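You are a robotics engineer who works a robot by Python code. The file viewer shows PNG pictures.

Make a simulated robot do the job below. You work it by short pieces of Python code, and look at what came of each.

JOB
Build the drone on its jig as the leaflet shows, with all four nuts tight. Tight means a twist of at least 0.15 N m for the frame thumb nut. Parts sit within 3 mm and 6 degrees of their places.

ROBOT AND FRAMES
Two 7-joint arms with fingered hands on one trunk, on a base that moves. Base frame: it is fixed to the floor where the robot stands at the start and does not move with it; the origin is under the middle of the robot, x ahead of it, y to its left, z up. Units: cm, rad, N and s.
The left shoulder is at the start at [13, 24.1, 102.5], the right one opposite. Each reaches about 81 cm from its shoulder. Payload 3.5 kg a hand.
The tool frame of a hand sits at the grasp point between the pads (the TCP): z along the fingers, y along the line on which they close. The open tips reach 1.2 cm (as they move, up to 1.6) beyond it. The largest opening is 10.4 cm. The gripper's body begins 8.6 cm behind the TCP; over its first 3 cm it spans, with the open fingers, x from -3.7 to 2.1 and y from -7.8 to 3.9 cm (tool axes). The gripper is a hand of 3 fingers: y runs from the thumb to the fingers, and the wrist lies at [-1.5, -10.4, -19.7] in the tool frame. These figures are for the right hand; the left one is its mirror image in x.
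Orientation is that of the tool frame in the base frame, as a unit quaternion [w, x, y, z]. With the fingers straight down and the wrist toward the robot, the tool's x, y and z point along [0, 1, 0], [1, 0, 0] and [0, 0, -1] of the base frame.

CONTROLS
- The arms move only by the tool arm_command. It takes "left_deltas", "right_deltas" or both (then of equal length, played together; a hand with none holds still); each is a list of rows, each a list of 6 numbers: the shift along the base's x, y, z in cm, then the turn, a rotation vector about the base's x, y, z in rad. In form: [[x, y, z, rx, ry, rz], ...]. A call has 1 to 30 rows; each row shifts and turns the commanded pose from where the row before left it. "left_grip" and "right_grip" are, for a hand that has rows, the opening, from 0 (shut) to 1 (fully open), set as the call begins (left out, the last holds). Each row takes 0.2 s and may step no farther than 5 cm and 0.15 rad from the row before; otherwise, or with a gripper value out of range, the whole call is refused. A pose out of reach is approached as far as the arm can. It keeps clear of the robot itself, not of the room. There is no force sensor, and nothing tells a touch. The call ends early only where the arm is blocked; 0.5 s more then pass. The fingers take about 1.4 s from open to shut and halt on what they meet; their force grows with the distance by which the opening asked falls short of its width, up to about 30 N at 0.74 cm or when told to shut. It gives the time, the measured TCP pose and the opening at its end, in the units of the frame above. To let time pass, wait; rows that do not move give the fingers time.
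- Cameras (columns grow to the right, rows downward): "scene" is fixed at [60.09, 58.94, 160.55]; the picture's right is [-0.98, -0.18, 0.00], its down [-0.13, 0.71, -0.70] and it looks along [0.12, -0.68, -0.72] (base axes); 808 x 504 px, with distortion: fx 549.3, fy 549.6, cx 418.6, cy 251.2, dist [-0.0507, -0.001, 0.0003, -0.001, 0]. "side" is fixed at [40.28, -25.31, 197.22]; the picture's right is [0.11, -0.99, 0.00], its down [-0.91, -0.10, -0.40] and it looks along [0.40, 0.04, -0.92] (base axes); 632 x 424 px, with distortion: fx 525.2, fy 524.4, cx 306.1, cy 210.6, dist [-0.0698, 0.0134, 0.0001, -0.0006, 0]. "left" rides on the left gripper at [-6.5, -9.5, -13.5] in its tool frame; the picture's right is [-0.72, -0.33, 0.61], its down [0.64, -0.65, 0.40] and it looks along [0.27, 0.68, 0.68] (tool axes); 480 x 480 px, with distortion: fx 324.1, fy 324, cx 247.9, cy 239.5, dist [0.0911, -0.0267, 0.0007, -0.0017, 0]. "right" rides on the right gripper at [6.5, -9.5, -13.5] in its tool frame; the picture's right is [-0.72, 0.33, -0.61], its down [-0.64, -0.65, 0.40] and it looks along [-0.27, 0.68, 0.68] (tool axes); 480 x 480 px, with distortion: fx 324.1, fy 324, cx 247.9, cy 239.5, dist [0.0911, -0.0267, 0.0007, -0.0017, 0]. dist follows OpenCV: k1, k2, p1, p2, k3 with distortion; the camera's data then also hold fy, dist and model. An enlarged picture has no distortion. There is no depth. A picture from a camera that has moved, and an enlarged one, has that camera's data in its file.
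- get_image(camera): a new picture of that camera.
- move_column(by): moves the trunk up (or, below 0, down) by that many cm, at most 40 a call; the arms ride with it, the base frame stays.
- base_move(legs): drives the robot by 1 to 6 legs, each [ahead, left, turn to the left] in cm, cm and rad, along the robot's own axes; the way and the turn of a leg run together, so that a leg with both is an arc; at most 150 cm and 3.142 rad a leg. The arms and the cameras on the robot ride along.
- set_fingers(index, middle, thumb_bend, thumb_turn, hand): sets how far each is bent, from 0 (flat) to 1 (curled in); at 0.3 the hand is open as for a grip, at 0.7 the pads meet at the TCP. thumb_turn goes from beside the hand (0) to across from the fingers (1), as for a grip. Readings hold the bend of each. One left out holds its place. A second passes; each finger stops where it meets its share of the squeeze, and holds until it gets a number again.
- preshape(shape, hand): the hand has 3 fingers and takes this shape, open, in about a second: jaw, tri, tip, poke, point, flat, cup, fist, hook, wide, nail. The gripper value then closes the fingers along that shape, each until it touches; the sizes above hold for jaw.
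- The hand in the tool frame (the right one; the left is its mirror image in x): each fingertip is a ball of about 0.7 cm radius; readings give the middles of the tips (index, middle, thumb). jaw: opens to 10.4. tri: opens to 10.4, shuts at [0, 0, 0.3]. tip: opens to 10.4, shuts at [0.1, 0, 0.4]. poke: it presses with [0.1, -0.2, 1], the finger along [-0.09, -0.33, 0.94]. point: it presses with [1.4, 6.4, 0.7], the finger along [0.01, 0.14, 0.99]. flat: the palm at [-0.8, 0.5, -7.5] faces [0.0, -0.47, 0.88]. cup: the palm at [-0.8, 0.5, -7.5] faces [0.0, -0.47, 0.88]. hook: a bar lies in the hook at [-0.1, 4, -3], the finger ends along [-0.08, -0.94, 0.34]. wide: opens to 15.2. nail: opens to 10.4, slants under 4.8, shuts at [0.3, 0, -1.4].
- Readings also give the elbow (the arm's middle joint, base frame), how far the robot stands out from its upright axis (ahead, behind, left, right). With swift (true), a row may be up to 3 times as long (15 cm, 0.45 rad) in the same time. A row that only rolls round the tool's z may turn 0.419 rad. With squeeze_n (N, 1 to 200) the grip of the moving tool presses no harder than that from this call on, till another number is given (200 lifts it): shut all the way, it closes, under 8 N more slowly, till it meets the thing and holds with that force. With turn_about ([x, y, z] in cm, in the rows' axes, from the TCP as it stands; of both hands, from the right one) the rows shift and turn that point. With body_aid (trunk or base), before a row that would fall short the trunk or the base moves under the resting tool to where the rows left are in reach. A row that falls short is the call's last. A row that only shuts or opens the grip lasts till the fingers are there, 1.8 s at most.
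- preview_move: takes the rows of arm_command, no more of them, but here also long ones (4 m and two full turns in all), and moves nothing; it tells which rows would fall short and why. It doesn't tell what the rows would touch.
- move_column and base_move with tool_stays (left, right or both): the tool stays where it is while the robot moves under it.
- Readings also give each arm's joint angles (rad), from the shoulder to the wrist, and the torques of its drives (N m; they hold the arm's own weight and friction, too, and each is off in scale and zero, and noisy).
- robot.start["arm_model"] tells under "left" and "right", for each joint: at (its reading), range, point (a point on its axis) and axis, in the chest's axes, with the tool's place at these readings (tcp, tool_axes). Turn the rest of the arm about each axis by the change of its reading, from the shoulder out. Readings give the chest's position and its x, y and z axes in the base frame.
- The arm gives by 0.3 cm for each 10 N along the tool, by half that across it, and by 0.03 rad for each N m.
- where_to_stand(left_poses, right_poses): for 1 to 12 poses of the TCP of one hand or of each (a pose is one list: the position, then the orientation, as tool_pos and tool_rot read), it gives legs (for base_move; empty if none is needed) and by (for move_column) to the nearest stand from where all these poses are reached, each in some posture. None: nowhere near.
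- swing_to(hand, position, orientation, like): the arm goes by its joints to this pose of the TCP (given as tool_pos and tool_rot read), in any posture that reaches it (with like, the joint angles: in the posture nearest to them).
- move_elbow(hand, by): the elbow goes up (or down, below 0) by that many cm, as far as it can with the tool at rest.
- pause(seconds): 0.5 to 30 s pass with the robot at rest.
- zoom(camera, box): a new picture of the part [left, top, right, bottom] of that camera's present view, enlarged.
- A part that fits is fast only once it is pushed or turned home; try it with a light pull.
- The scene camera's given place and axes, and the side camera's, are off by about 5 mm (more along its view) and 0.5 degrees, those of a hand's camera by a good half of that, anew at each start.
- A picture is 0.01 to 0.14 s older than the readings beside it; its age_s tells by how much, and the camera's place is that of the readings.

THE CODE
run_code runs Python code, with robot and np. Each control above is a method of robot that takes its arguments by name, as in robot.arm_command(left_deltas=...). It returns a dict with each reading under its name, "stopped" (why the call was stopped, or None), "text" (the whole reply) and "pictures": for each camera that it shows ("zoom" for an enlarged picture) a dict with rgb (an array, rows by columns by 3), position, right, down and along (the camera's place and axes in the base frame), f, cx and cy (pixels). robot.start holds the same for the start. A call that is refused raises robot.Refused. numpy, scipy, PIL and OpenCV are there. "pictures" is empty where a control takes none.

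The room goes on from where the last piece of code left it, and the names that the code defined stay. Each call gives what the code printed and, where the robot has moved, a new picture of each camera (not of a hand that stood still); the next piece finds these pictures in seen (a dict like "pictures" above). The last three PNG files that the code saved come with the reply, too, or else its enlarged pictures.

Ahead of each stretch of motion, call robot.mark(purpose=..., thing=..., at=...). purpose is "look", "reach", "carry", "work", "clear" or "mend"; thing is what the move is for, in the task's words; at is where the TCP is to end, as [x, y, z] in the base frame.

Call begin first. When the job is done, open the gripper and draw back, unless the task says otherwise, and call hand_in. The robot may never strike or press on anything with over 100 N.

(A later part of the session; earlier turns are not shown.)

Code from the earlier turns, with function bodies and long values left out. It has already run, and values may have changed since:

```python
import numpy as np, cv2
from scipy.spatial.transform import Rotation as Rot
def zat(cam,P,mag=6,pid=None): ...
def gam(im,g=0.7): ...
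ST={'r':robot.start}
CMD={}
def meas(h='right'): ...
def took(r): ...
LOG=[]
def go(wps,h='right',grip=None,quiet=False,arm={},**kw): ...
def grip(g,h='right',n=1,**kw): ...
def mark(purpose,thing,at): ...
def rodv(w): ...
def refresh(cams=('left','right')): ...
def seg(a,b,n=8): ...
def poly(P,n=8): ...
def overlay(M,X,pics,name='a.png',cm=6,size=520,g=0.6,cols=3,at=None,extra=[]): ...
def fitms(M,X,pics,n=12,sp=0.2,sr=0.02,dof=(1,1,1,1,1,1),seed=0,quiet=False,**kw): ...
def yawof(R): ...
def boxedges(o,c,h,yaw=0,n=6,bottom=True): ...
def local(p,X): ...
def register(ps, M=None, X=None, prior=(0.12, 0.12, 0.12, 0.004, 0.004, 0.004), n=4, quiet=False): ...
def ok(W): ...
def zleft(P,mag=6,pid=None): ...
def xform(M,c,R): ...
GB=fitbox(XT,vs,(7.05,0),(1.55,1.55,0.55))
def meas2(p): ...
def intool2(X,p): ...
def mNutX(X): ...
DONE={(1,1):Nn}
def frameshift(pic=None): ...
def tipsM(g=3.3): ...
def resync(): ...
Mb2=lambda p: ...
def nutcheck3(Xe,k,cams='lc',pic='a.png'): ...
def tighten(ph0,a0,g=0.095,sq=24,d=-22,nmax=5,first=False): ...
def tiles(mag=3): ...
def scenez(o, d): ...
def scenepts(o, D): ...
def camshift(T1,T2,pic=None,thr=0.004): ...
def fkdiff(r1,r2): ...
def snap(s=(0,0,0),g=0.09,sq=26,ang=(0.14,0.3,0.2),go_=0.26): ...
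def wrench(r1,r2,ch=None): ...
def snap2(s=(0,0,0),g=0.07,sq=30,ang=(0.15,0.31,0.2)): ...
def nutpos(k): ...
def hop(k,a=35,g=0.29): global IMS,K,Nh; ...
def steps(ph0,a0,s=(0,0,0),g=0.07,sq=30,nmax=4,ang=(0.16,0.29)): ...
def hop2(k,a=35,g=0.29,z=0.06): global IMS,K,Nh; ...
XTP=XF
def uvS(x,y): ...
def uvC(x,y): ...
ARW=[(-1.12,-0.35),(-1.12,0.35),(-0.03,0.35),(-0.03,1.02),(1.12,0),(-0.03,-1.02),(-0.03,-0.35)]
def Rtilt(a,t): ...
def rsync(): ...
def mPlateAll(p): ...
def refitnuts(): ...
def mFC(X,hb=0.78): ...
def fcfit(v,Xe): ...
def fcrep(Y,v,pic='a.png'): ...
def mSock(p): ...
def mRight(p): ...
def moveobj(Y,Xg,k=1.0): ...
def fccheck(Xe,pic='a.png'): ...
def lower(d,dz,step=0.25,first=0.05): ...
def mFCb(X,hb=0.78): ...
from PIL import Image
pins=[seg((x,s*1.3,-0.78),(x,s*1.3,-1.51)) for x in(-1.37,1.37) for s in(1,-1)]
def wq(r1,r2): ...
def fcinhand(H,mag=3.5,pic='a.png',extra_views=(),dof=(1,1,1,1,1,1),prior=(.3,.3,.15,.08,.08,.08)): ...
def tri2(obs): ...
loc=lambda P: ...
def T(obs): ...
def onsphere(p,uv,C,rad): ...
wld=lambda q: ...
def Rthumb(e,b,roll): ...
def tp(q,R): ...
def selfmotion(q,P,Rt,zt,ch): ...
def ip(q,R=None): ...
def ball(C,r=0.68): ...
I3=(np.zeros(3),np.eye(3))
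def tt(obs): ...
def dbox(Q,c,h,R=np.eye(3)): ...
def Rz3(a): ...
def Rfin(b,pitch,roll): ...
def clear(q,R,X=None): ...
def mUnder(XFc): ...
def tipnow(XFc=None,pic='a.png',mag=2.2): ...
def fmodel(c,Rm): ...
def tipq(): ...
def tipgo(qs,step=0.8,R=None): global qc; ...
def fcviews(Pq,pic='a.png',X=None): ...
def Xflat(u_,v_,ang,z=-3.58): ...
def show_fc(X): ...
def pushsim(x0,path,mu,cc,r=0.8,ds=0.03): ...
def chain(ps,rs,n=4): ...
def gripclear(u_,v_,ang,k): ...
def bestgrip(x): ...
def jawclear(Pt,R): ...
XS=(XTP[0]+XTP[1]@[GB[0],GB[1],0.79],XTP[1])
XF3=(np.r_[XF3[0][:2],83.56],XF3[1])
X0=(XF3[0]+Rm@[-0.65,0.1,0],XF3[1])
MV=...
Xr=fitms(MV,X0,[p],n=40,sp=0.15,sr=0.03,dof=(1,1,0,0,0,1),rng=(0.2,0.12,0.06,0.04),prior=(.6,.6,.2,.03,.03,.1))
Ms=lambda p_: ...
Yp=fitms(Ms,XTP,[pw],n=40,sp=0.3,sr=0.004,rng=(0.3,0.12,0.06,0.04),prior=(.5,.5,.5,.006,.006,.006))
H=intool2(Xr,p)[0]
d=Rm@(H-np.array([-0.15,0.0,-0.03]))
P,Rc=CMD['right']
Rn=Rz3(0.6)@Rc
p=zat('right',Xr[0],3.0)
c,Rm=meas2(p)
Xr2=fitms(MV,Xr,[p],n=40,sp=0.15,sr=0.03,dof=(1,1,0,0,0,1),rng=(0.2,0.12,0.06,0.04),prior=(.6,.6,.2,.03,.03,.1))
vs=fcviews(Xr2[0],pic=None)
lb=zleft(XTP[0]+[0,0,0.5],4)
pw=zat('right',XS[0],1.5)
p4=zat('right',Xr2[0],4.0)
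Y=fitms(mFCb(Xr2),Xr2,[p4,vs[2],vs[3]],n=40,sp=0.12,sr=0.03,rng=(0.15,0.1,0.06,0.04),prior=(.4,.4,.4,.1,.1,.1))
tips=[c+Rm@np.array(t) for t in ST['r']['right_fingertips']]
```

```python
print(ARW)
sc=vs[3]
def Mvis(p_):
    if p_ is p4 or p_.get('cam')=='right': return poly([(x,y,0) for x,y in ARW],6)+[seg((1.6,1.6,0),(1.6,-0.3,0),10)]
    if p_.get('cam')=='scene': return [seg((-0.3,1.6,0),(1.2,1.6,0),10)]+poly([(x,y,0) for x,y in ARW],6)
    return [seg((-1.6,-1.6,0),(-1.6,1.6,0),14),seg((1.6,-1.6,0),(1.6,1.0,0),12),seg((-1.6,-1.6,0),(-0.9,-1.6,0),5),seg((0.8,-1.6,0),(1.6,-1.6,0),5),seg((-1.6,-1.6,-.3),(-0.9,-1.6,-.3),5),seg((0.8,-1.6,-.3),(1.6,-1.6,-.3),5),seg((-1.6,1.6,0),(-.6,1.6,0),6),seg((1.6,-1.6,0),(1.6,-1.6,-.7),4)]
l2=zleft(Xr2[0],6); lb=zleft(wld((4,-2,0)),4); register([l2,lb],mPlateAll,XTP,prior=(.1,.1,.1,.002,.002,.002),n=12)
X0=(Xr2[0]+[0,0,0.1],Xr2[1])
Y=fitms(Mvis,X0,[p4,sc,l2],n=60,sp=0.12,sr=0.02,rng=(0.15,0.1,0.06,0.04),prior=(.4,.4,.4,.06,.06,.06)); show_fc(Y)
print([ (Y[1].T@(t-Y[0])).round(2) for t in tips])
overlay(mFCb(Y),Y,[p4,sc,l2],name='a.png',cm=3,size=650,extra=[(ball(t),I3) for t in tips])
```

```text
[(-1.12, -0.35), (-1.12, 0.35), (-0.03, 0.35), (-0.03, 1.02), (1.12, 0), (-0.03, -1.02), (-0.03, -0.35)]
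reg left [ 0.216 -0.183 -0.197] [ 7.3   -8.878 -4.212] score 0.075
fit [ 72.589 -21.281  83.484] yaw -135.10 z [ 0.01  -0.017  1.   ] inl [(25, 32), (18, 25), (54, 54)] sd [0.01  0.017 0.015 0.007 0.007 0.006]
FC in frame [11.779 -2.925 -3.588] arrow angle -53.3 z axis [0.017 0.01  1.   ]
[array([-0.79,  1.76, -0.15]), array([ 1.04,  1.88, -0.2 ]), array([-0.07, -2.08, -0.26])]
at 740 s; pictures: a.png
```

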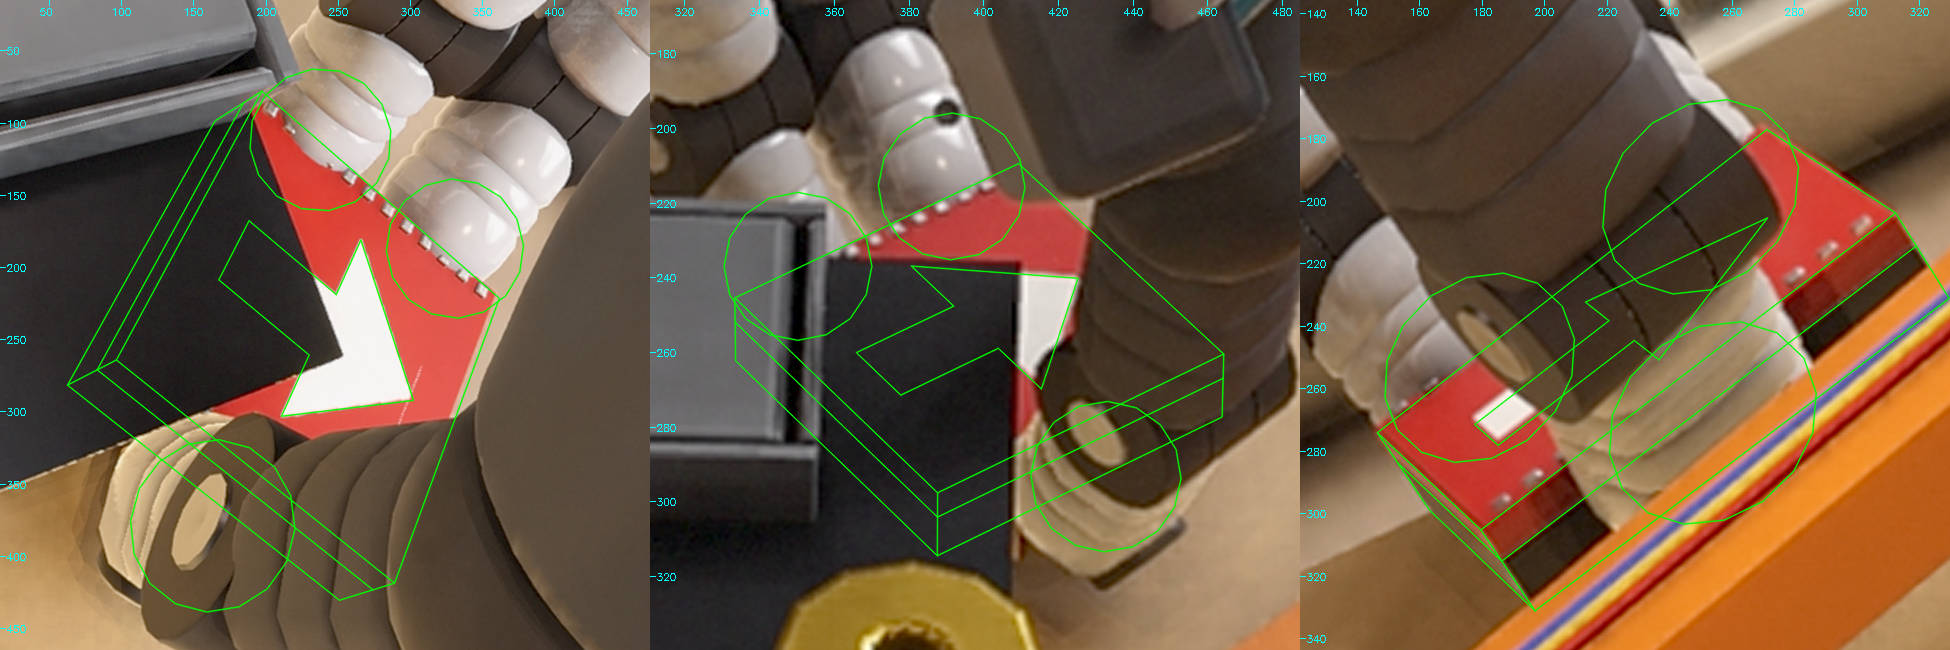

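```python
pb=zat('right',Y[0],4.0)
grip(0.17,squeeze_n=8)
refresh(); pa=zat('right',Y[0],4.0)
Image.fromarray(np.hstack([np.array(Image.fromarray(gam(q['rgb'],0.7)).resize((900,900),Image.LANCZOS)) for q in (pb,pa)])).save('a.png')
```

```text
t 740.3 right [ 72.78 -21.12  83.61] a -43.8 z [ 0.009 -0.005 -1.   ] w 2.6 | meas-cmd [-0.015  0.065 -0.004] [-5.015 -8.651  1.609] | elbow [65.3, -41.32, 112.53] q [2.337, 0.75, -2.129, 2.073, 1.381, -1.752, 2.534] 
  tips [[0.62, 1.85, 0.37], [-1.16, 1.73, 0.39], [0.03, -2.19, 0.27]] [0.62, 0.61, 0.59, 1.0]
at 740 s; pictures: scene, side, a.png
```

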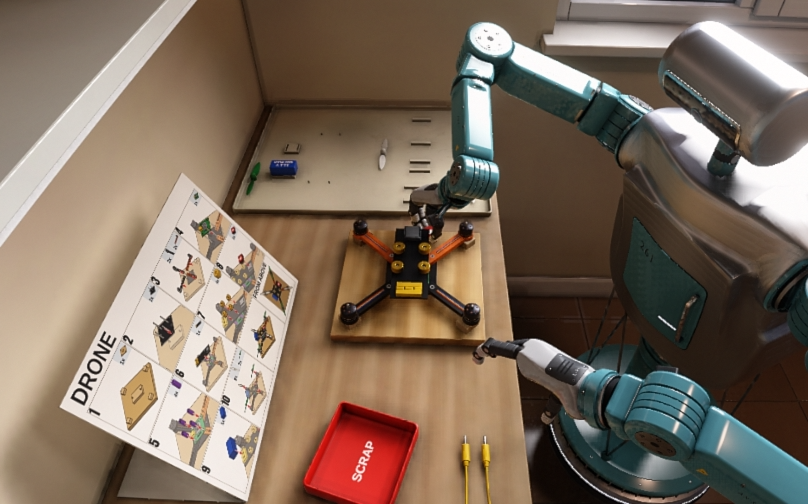

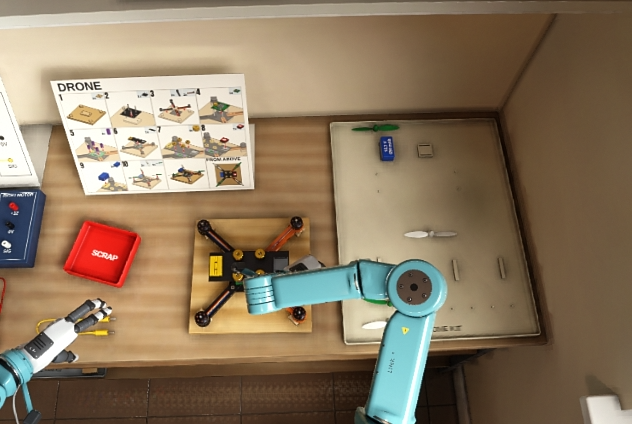

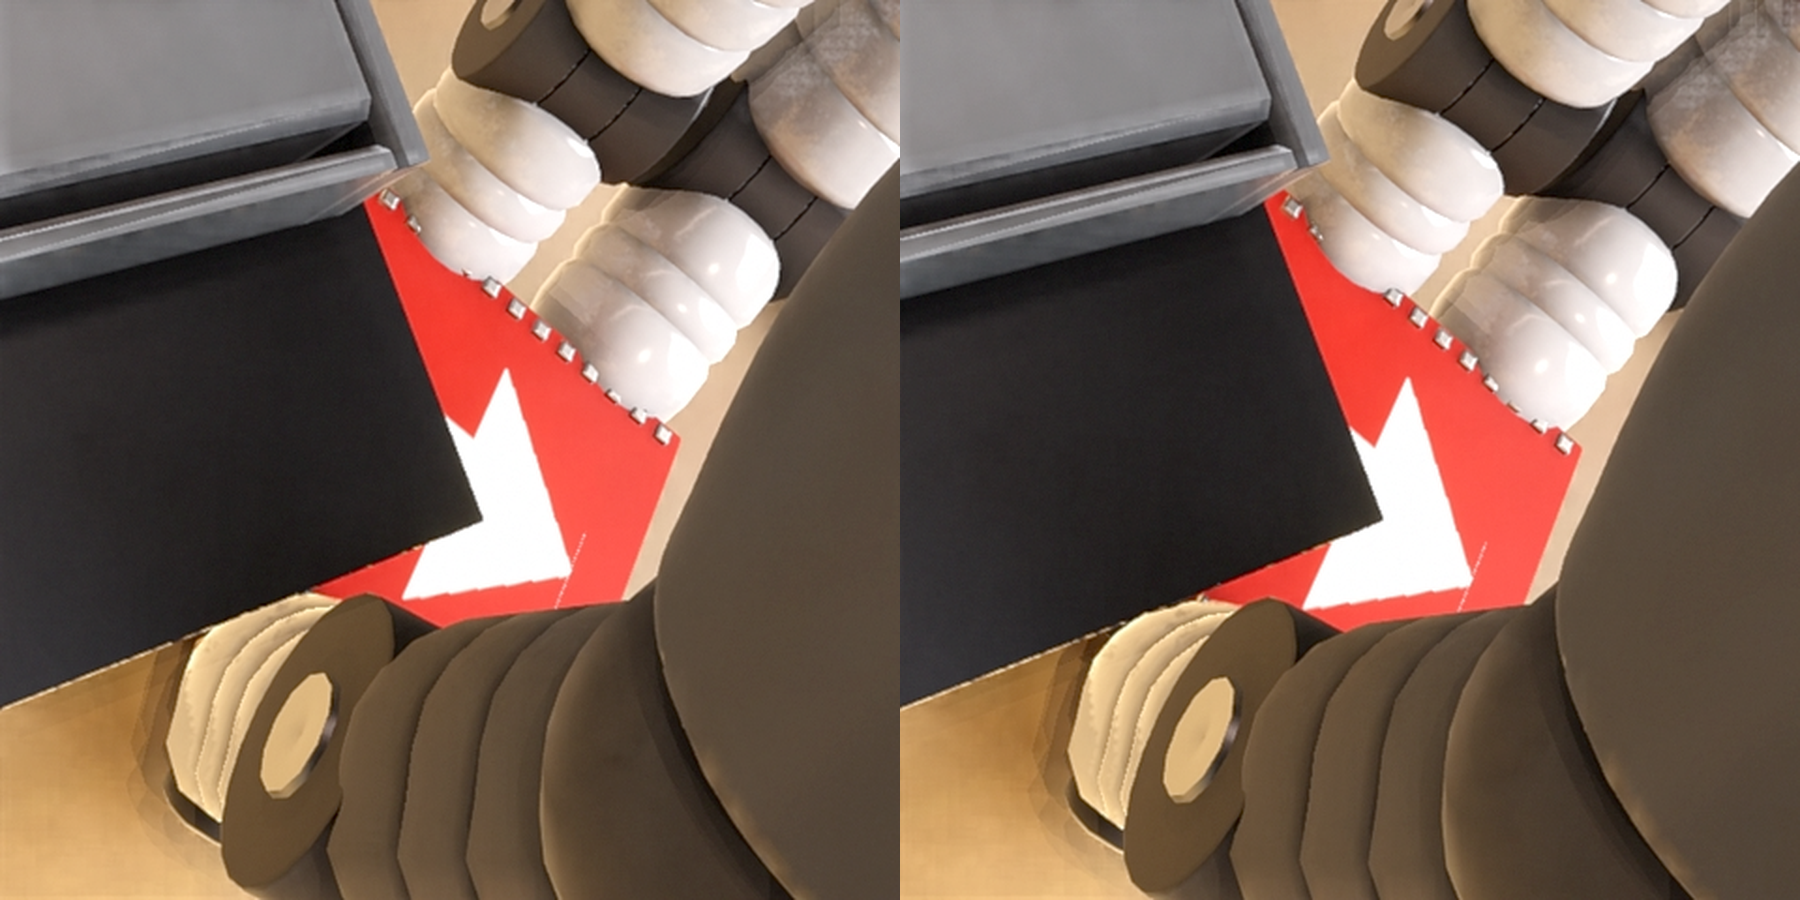

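```python
MV2=poly([(x,y,0) for x,y in ARW],6)+[seg((1.6,1.6,0),(1.6,-0.3,0),10)]
c,Rm=meas2(pa)
Ya=fitms(MV2,(Xr2[0],Xr2[1]),[pa],n=40,sp=0.12,sr=0.02,dof=(1,1,0,0,0,1),rng=(0.15,0.1,0.06,0.04),prior=(.4,.4,.2,.03,.03,.1)); Ha=intool2(Ya,pa); print(Ha)
P,Rc=CMD['right']; uu=XTP[1][:,0]
go([(P+[0,0,0.5],Rc),(P+[0,0,2.5]+0.5*uu,Rc)],step=0.7)
print(ST['r']['right_fingertips'])
refresh(); P_,R_=meas(); pc=zat('right',P_+R_@Ha[0],4.0); c,Rm=meas2(pc); Xe=(c+Rm@Ha[0],Rm@Ha[1])
overlay(mFCb(Xe),Xe,[pc,zleft(Xe[0],6)],name='a.png',cm=3,size=900,extra=[(pins,Xe)])
```

```text
fit [ 72.324 -21.2    83.558] yaw -134.54 z [ 0.001 -0.     1.   ] inl [(26, 34)] sd [0.01  0.011 0.011]
(array([-0.258, -0.213,  0.044]), array([[-1.   , -0.01 ,  0.002],
       [-0.01 ,  1.   ,  0.011],
       [-0.002,  0.011, -1.   ]]))
t 741.8 right [ 72.6  -21.6   86.07] a -43.9 z [ 0.008 -0.003 -1.   ] w 2.41 | meas-cmd [-0.266  0.08  -0.043] [-3.175 -7.872 -0.232] | elbow [64.61, -42.2, 113.61] q [2.386, 0.777, -2.1, 2.082, 1.419, -1.792, 2.494] 
[[0.53, 1.63, 0.27], [-1.16, 1.7, 0.37], [-0.02, -2.11, 0.32]]
at 742 s; pictures: scene, right, side, a.png
```

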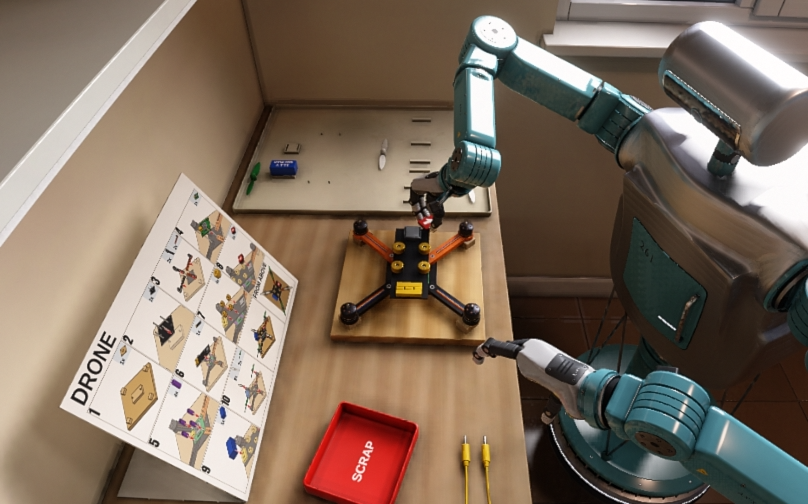

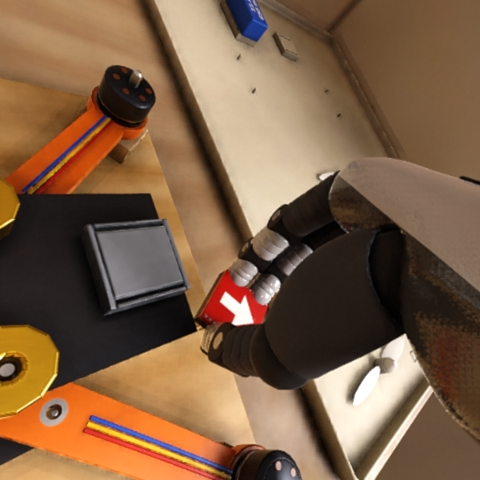

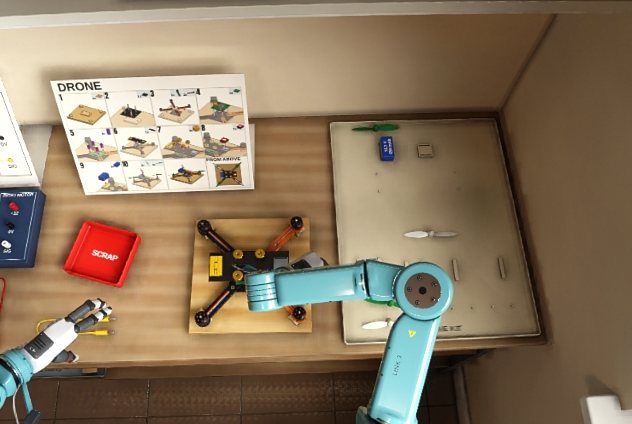

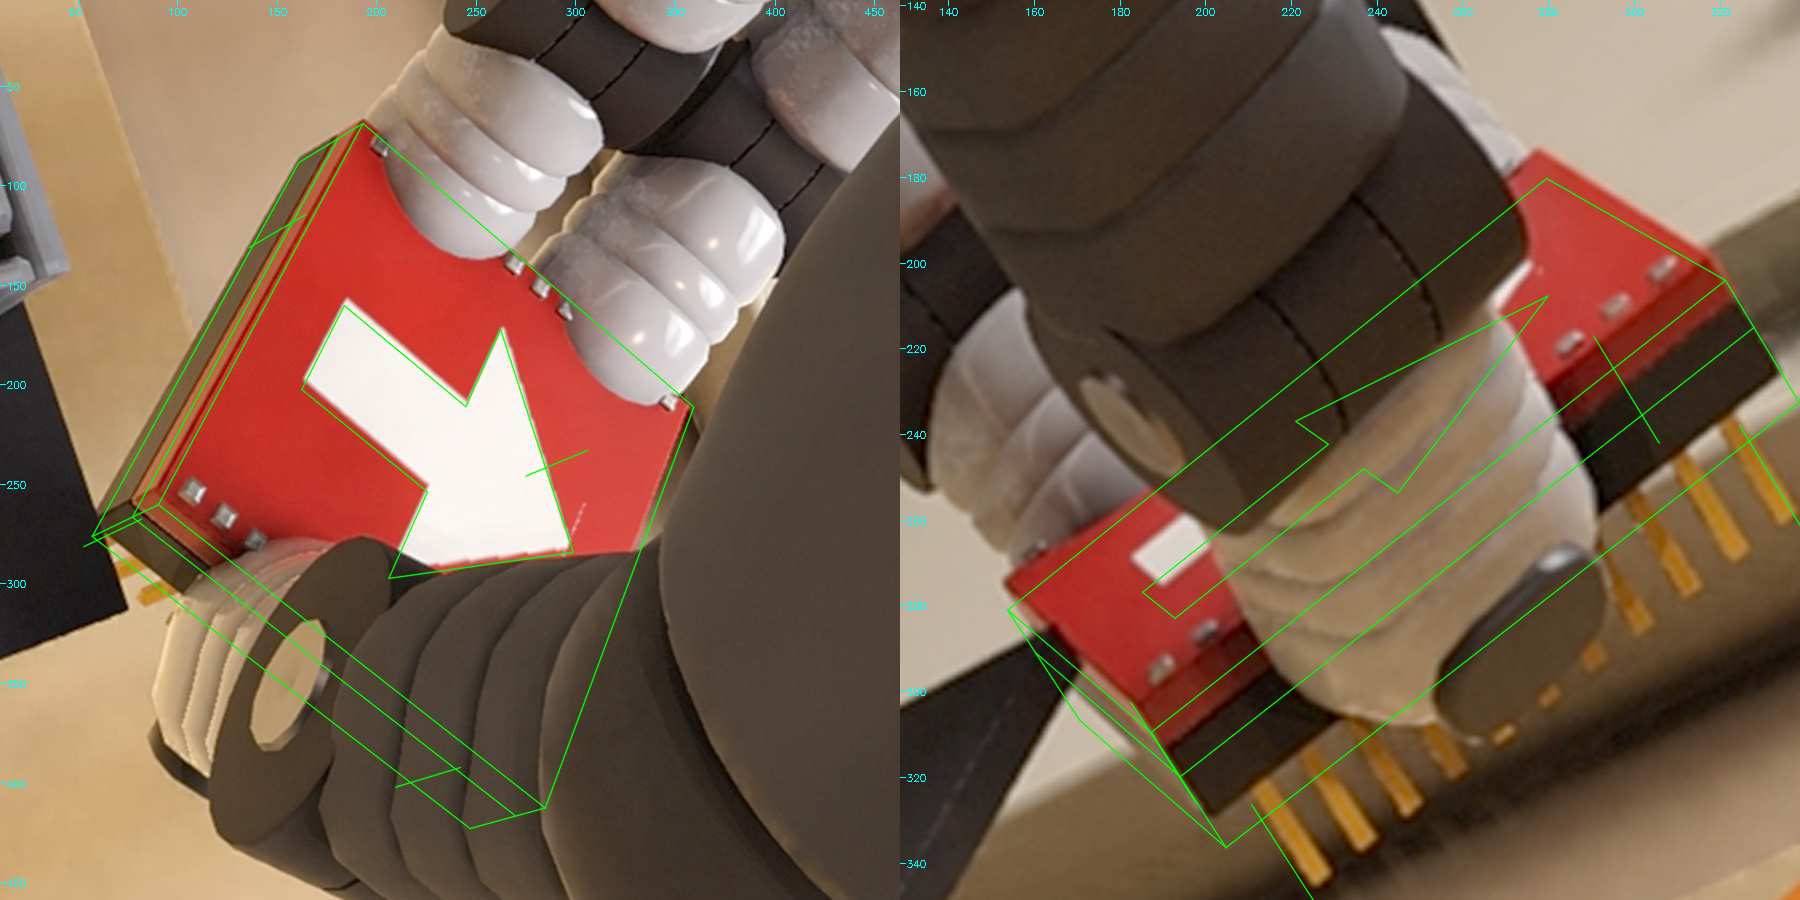

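```python
pb=zat('right',Xe[0],4.0); lb_=zleft(Xe[0],6)
r=took(robot.pause(seconds=1.0)); print(r['right_width'],r['right_fingertips'],r['right_bend'])
refresh(); pa=zat('right',Xe[0],4.0); la_=zleft(Xe[0],6)
Image.fromarray(np.hstack([np.array(Image.fromarray(gam(q['rgb'],0.7)).resize((900,900),Image.LANCZOS)) for q in (pb,pa)])).save('a.png')
import cv2
g0,g1=[cv2.cvtColor(q['rgb'],cv2.COLOR_RGB2GRAY).astype(np.float32) for q in(pb,pa)]
for nm,(x0,y0,x1,y1) in {'arrow':(150,140,320,280),'fingers':(200,30,400,150),'thumb':(80,290,220,420)}.items(): print(nm,cv2.phaseCorrelate(g0[y0:y1,x0:x1],g1[y0:y1,x0:x1]))
```

```text
2.41 [[0.53, 1.63, 0.27], [-1.16, 1.7, 0.37], [-0.02, -2.11, 0.32]] [0.63, 0.63, 0.6, 1.0]
arrow ((-3.87288738838717, 0.009721665534144108), 0.9173522139037097)
fingers ((-3.6833273102848523, 0.010102721641132462), 0.791211506207784)
thumb ((-3.8096272565934157, 0.5989946145008531), 0.8469894848733281)
at 743 s; pictures: scene, side, a.png
```

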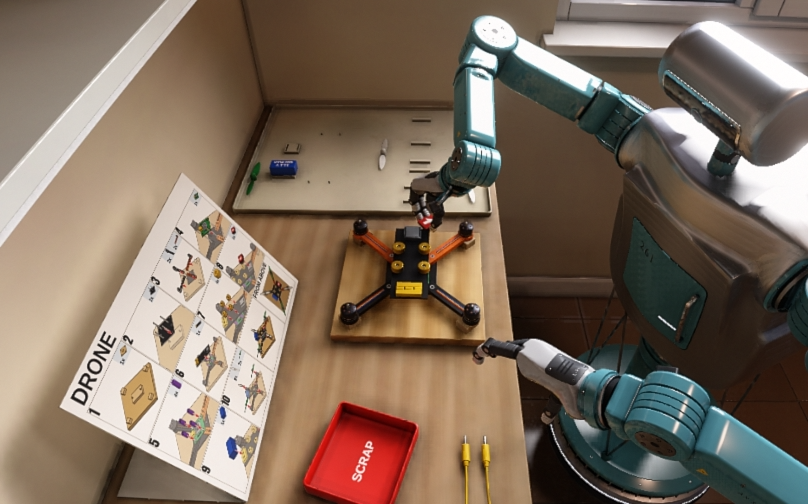

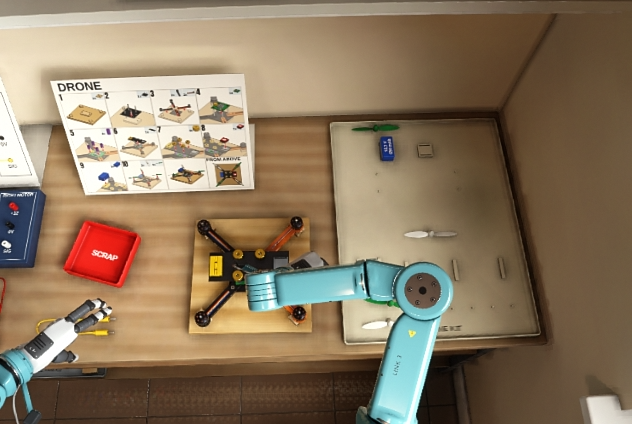

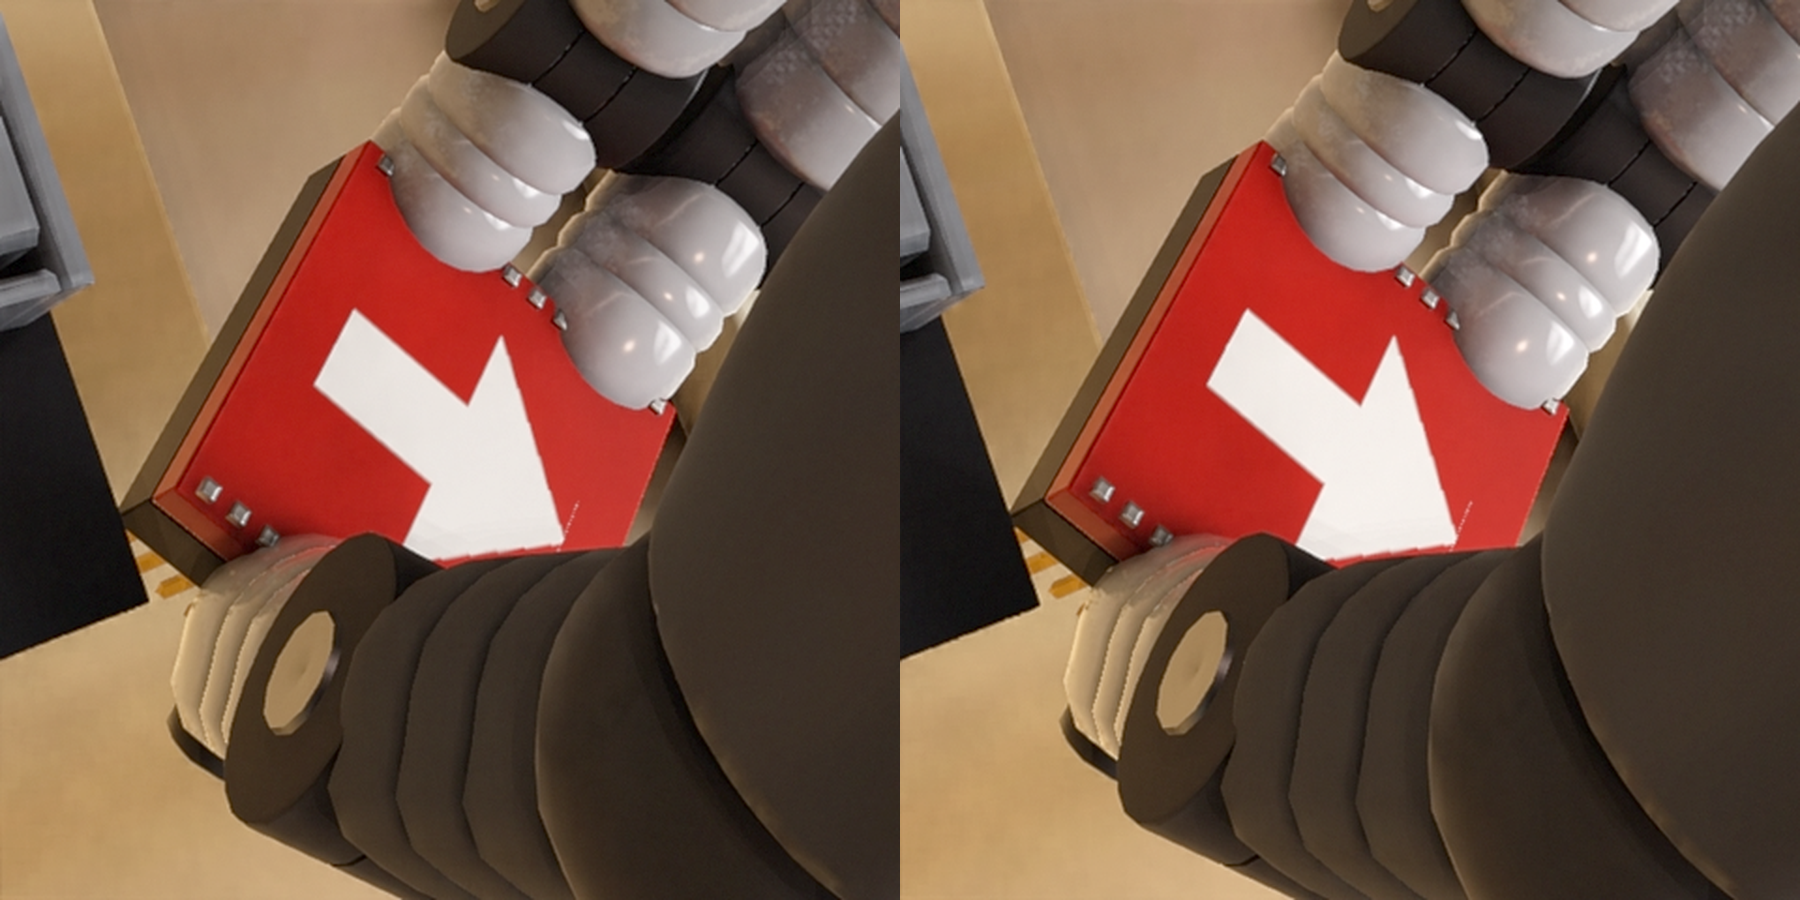

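```python
def MH(X):
    def f(p_):
        if p_.get('cam')=='right':
            return poly([(x,y,0) for x,y in ARW],6)+[seg((1.6,1.6,0),(1.6,0,0),8),seg((-1.6,1.6,0),(-1.6,-1.6,0),16),seg((-1.6,1.6,-.78),(-1.6,-1.6,-.78),16),seg((-1.6,-1.6,0),(-1.0,-1.6,0),4),seg((-1.6,-1.6,-.78),(-1.0,-1.6,-.78),4),seg((-1.6,-1.6,0),(-1.6,-1.6,-.78),4),seg((-1.6,1.6,0),(-1.6,1.6,-.78),4)]
        return mFCb(X)(p_)
    return f
c,Rm=meas2(pa); Xe=(c+Rm@Ha[0],Rm@Ha[1]); register([la_,zleft(wld((4,-2,0)),4)],mPlateAll,XTP,prior=(.1,.1,.1,.002,.002,.002),n=12)
Y=fitms(MH(Xe),Xe,[pa,la_],n=40,sp=0.08,sr=0.02,rng=(0.12,0.08,0.05,0.04),prior=(.3,.3,.3,.05,.05,.05)); show_fc(Y)
Hb=intool2(Y,pa); print(Hb)
XT_=(XS[0]+[0,0,1.51],Rz3(yawof(XTP[1])))
Pt,Rt=moveobj(Y,(XT_[0]+[0,0,0.6],XT_[1]))
P,Rc=CMD['right']; print(Pt,Rt.round(3))
Rmid=rodv(0.35*Rot.from_matrix(Rt@Rc.T).as_rotvec())@Rc
W=[(np.r_[P[:2]+0.3*uu[:2],Pt[2]+0.2],Rmid),(0.5*(np.r_[P[:2],0]+np.r_[Pt[:2],0])+[0,0,Pt[2]+0.9],rodv(0.8*Rot.from_matrix(Rt@Rc.T).as_rotvec())@Rc),(Pt+[0,0,0.6],Rt),(Pt,Rt)]
if ok(W):
    mark('carry','red flight controller',Pt-[0,0,0.8])
    go(W,step=1.5,rstep=0.09,blend=0.8); print(ST['r']['right_fingertips'])
    refresh(); P_,R_=meas(); pc=zat('right',P_+R_@Hb[0],3.0); c,Rm=meas2(pc); Xe=(c+Rm@Hb[0],Rm@Hb[1])
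    vs=[pc,zleft(Xe[0]-[0,0,1],6),zat('scene',Xe[0]-[0,0,1],6),zat('side',Xe[0],6)]
    overlay(mFCb(Xe),Xe,vs,name='a.png',cm=3.5,size=800,cols=2,at=Xe[0]-[0,0,1],extra=[(pins,Xe),(lambda p_:boxedges(local(p_,XTP),(GB[0],GB[1],GB[4]),GB[2:],0,14),XTP)])
```

```text
reg left [ 0.209 -0.179 -0.192] [ 6.982 -8.638 -5.462] score 0.078
fit [ 72.467 -21.554  86.077] yaw -135.67 z [ 0.001 -0.002  1.   ] inl [(88, 96), (50, 78)] sd [0.007 0.011 0.012 0.006 0.006 0.004]
FC in frame [12.028 -3.077 -0.995] arrow angle -53.8 z axis [0.001 0.003 1.   ]
(array([-0.218, -0.185,  0.026]), array([[-1.   , -0.029,  0.003],
       [-0.029,  0.999,  0.013],
       [-0.003,  0.013, -1.   ]]))
[ 75.178 -16.291  90.023] [[-0.172  0.985  0.003]
 [ 0.985  0.172 -0.001]
 [-0.001  0.002 -1.   ]]
10 rows: every row is in reach
elbow min z 108 max u 57 end [ 65. -47. 108.] min margins [0.59 1.21 0.51 0.33 1.47 0.19 0.57] q end [ 2.13  1.   -1.64  2.12  1.12 -1.56  1.47]
t 745.9 right [ 74.91 -16.18  89.98] a 9.8 z [ 0.013 -0.    -1.   ] w 2.29 | meas-cmd [-0.268  0.111 -0.043] [  0.374 -10.221  -1.097] | elbow [63.0, -47.39, 113.32] q [2.464, 0.937, -2.051, 2.126, 1.199, -1.368, 1.571] 
[[0.69, 1.57, 0.43], [-1.16, 1.7, 0.37], [0.09, -2.01, 0.36]]
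at 746 s; pictures: scene, right, side, a.png
```

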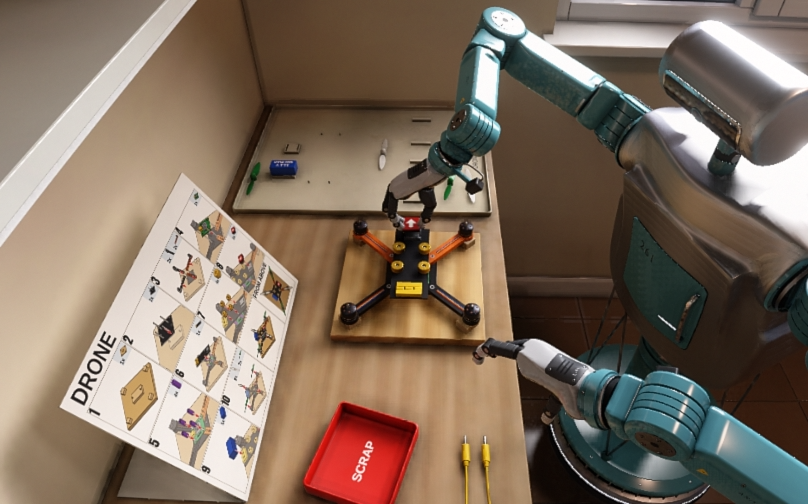

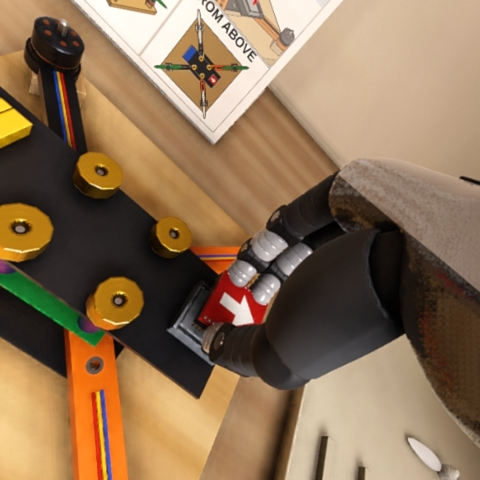

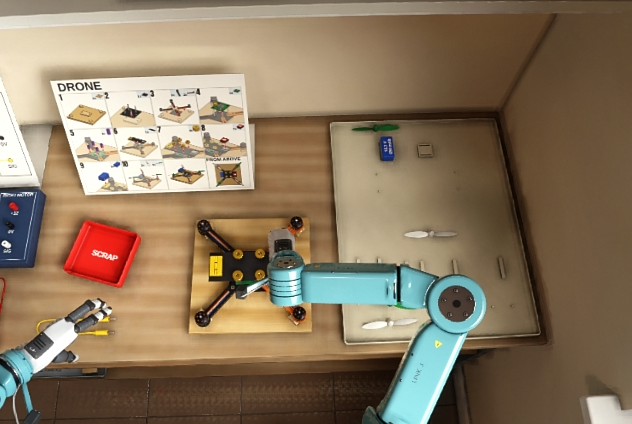

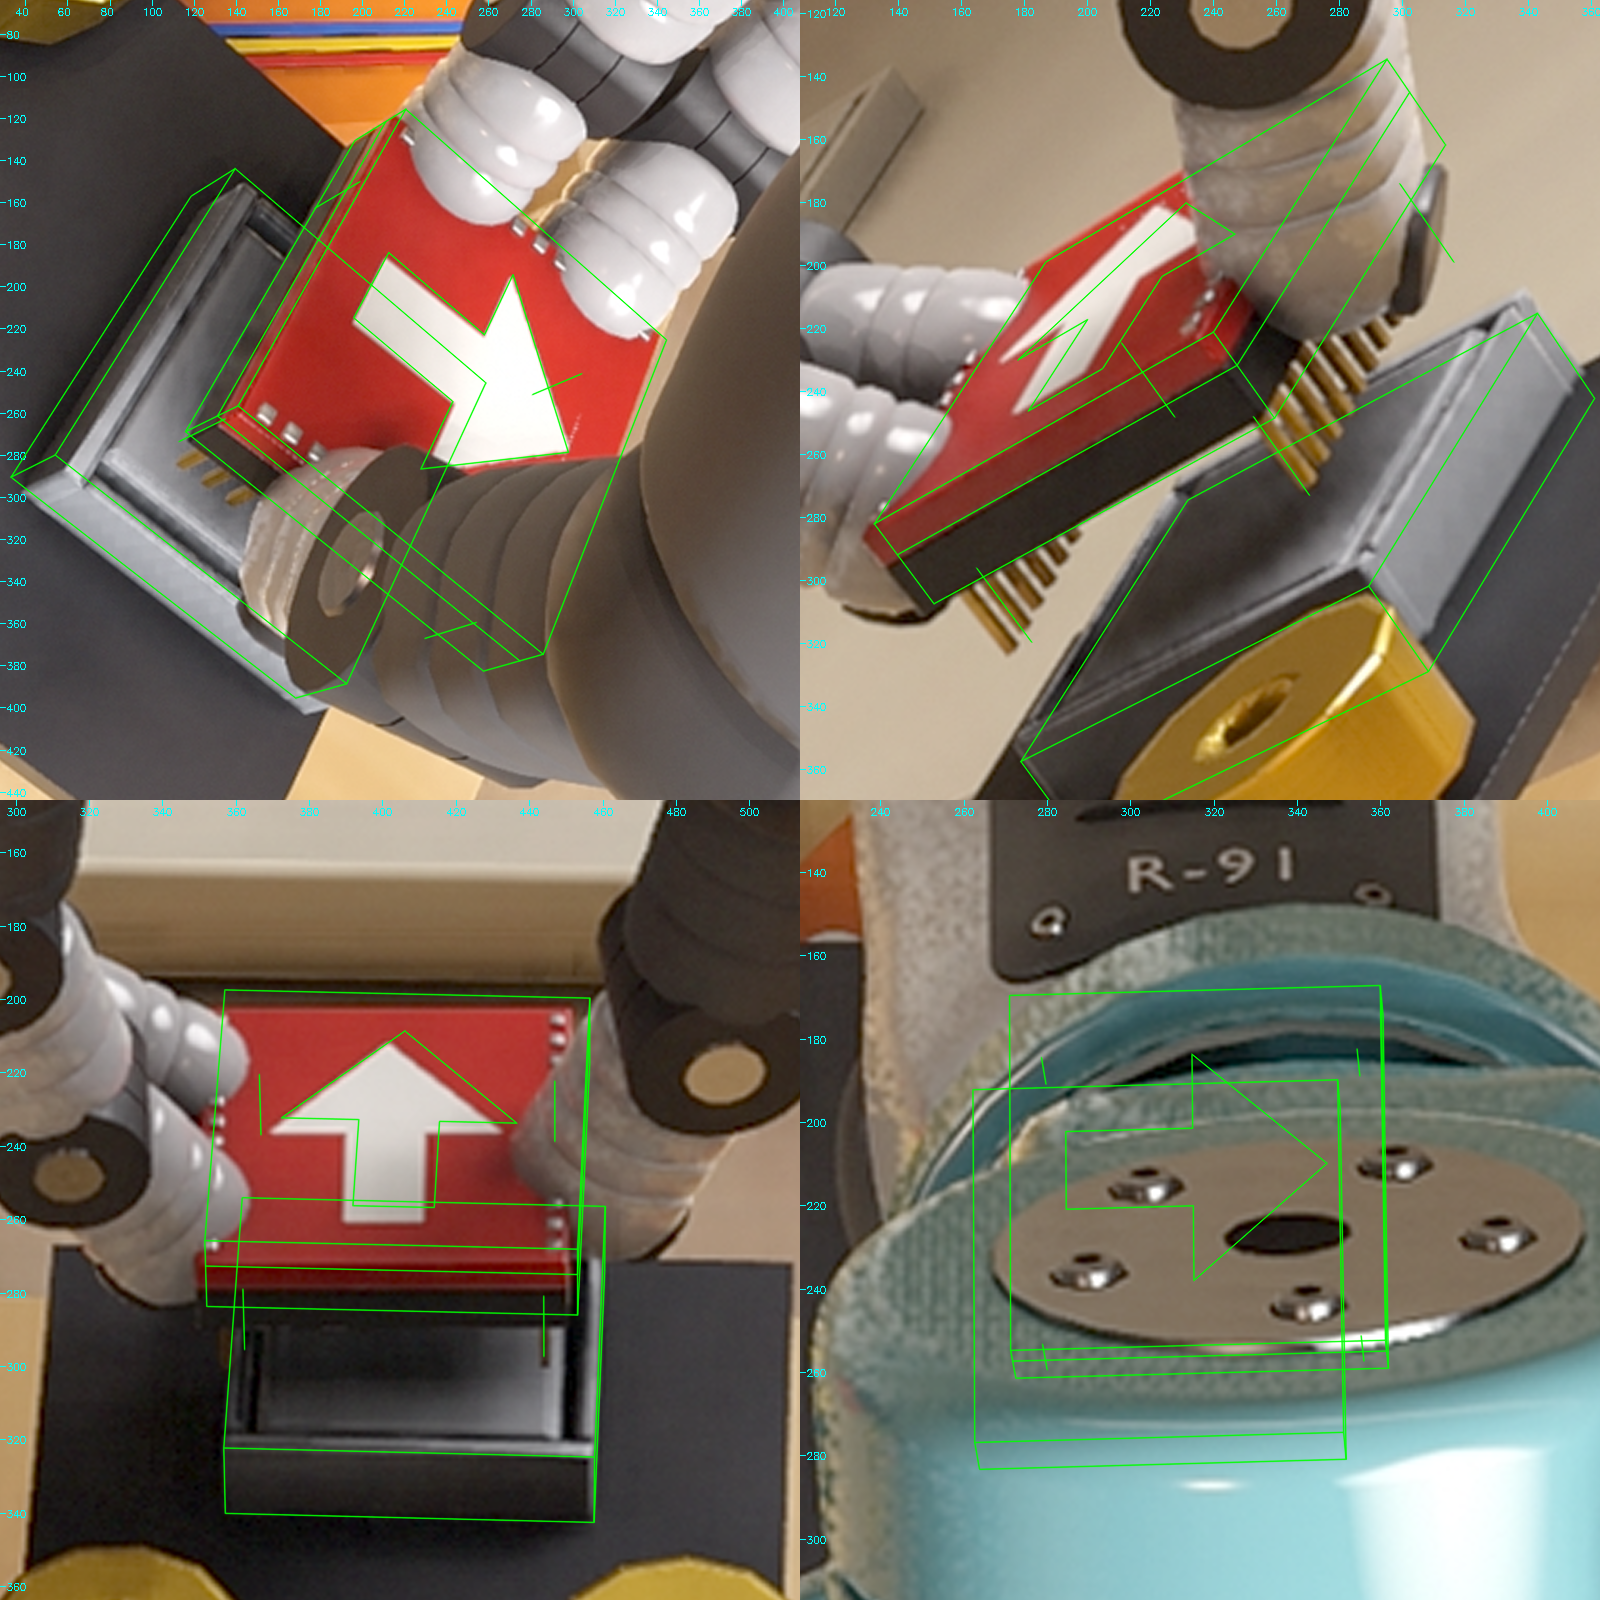

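```python
def mRight2(p_):
    o=local(p_,XTP); b=GB; x0,x1,y0,y1,zt=b[0]-b[2],b[0]+b[2],b[1]-b[3],b[1]+b[3],2*b[4]
    M=[seg((x0,y0,zt),(x0,y1,zt),14),seg((x0,y0,0),(x0,y1,0),14),seg((x0,y0,0),(x1-0.5,y0,0),12),seg((x0,y0,zt),(x0+1.0,y0,zt),6),seg((x0,y0,0),(x0,y0,zt),4),seg((8.8,-3.3,0),(8.8,-2,0),6),seg((8.8,-3.3,0),(-3,-3.3,0),40),seg((4.5,3.3,0),(-3,3.3,0),24)]
    return M+[m for kk in((1,-1),(-1,-1),(1,1),(-1,1)) for m in xform(mNutX((DONE[kk],np.eye(3)))(p_),XTP[1].T@(DONE[kk]-XTP[0]),np.eye(3))]
def fccheck2(Xe,pic='a.png'):
    refresh(); C=Xe[0]-[0,0,1]; v={'r':zat('right',C,3.0),'l':zleft(C,6),'c':zat('scene',C,6)}
    lb=zleft(XTP[0]+[0,0,0.5],4); register([v['l'],lb],mPlateAll,XTP,prior=(.1,.1,.1,.002,.002,.002),n=8)
    rb=zat('right',wld((3,0,0.5)),1.3); register([v['r'],rb],mRight2,XTP,prior=(.2,.2,.2,.004,.004,.004),n=24)
    Y=fitms(MH(Xe),Xe,[v[c] for c in 'lcr'],n=30,sp=0.1,sr=0.01,rng=(0.15,0.08,0.05,0.04),prior=(.2,.2,.2,.03,.03,.03))
    B,w=fcrep(Y,v,pic)
    for c_ in 'c':
        Yc=fitms(MH(Y),Y,[v[c_]],n=8,sp=0.04,sr=0.005,dof=(1,1,0,0,0,1),quiet=True,rng=(0.08,0.05,0.04),prior=(.2,.2,.2,.03,.03,.03)); print(c_,'only',XS[1].T@(Yc[0]-XS[0]))
    return Y,v,B
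Y,v,B=fccheck2((Xe[0]+XTP[1]@[-0.1,0.1,0],Xe[1]))
```

```text
reg left [ 0.356 -0.318 -0.274] [  6.009 -11.532 -11.586] score 0.115
reg right [ 0.11   0.117 -0.185] [-9.722 -7.255 -2.955] score 0.097
fit [ 75.039 -16.428  89.867] yaw -80.75 z [0.003 0.03  1.   ] inl [(99, 107), (105, 121), (78, 93)] sd [0.007 0.006 0.006 0.004 0.005 0.005]
pins - socket (u,v,z) [0.34  0.21  0.481] turn deg [-0.608 -1.73   1.102]
c only [0.32  0.266 1.99 ]
at 746 s; pictures: a.png
```

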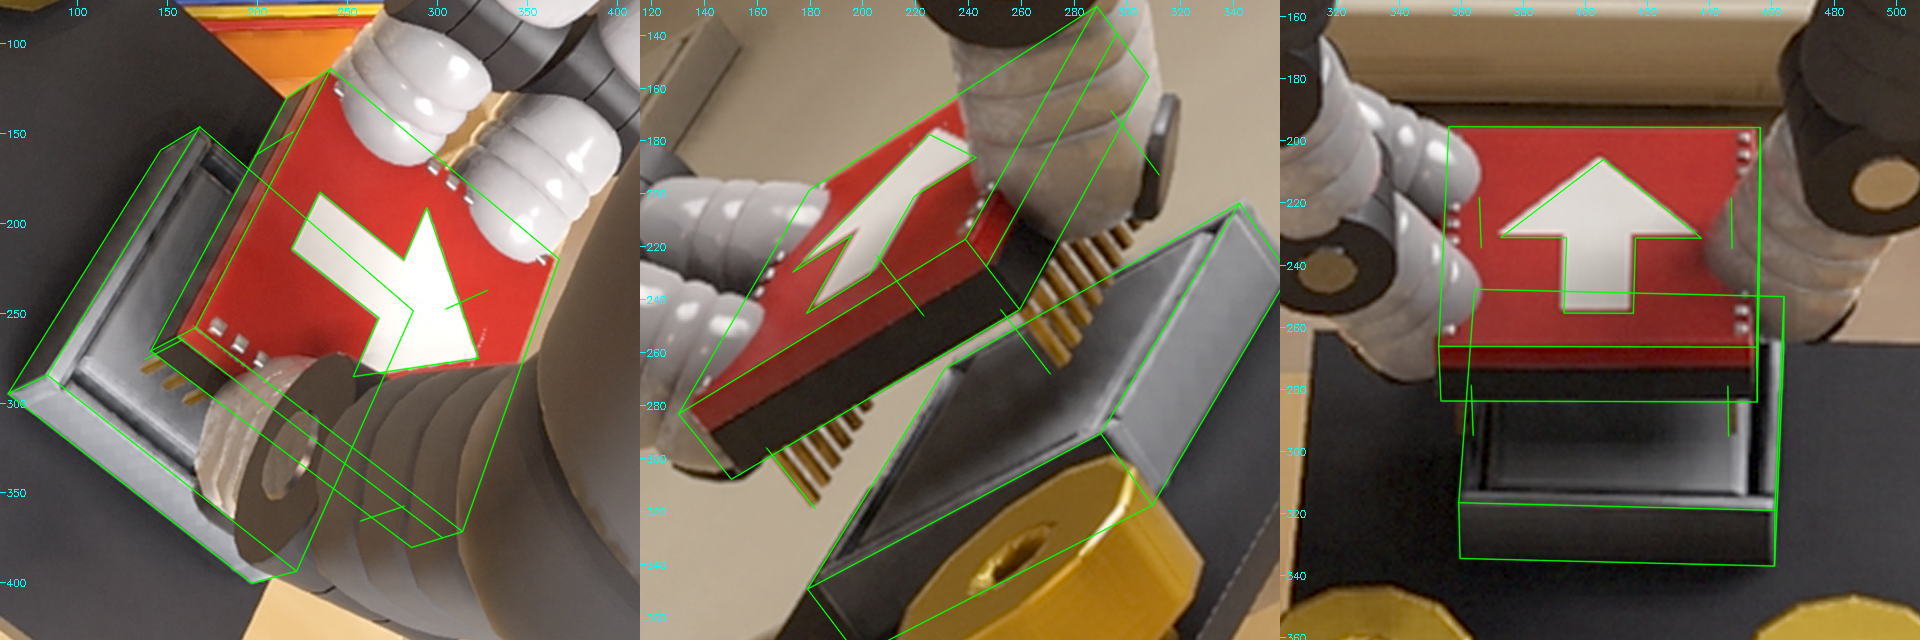

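```python
Xg=(XS[0]+[0,0,1.51+0.16],XT_[1])
Pt,Rt=moveobj(Y,Xg)
go([(Pt,Rt)],step=0.3); print(ST['r']['right_fingertips'])
ref=LOG[-1]
Y,v,B=fccheck2(Xg)
```

```text
t 747.1 right [ 74.8  -16.19  89.64] a 8.9 z [ 0.013  0.034 -0.999] w 2.31 | meas-cmd [-0.118 -0.162 -0.062] [ 4.675 -6.569  2.434] | elbow [63.18, -47.65, 112.9] q [2.454, 0.953, -2.047, 2.154, 1.175, -1.361, 1.62] 
[[0.69, 1.57, 0.43], [-1.16, 1.7, 0.37], [0.09, -2.01, 0.36]]
reg left [ 0.263 -0.242 -0.21 ] [  7.724 -11.577  -8.238] score 0.112
reg right [-0.002  0.024 -0.08 ] [-11.196  -4.42   -6.649] score 0.097
fit [ 74.665 -16.292  89.542] yaw -82.50 z [-0.006 -0.028  1.   ] inl [(102, 109), (97, 118), (91, 96)] sd [0.007 0.005 0.006 0.004 0.004 0.004]
pins - socket (u,v,z) [ 0.069 -0.115  0.156] turn deg [ 0.415  1.456 -0.662]
c only [ 0.121 -0.057  1.665]
at 747 s; pictures: scene, right, side, a.png
```

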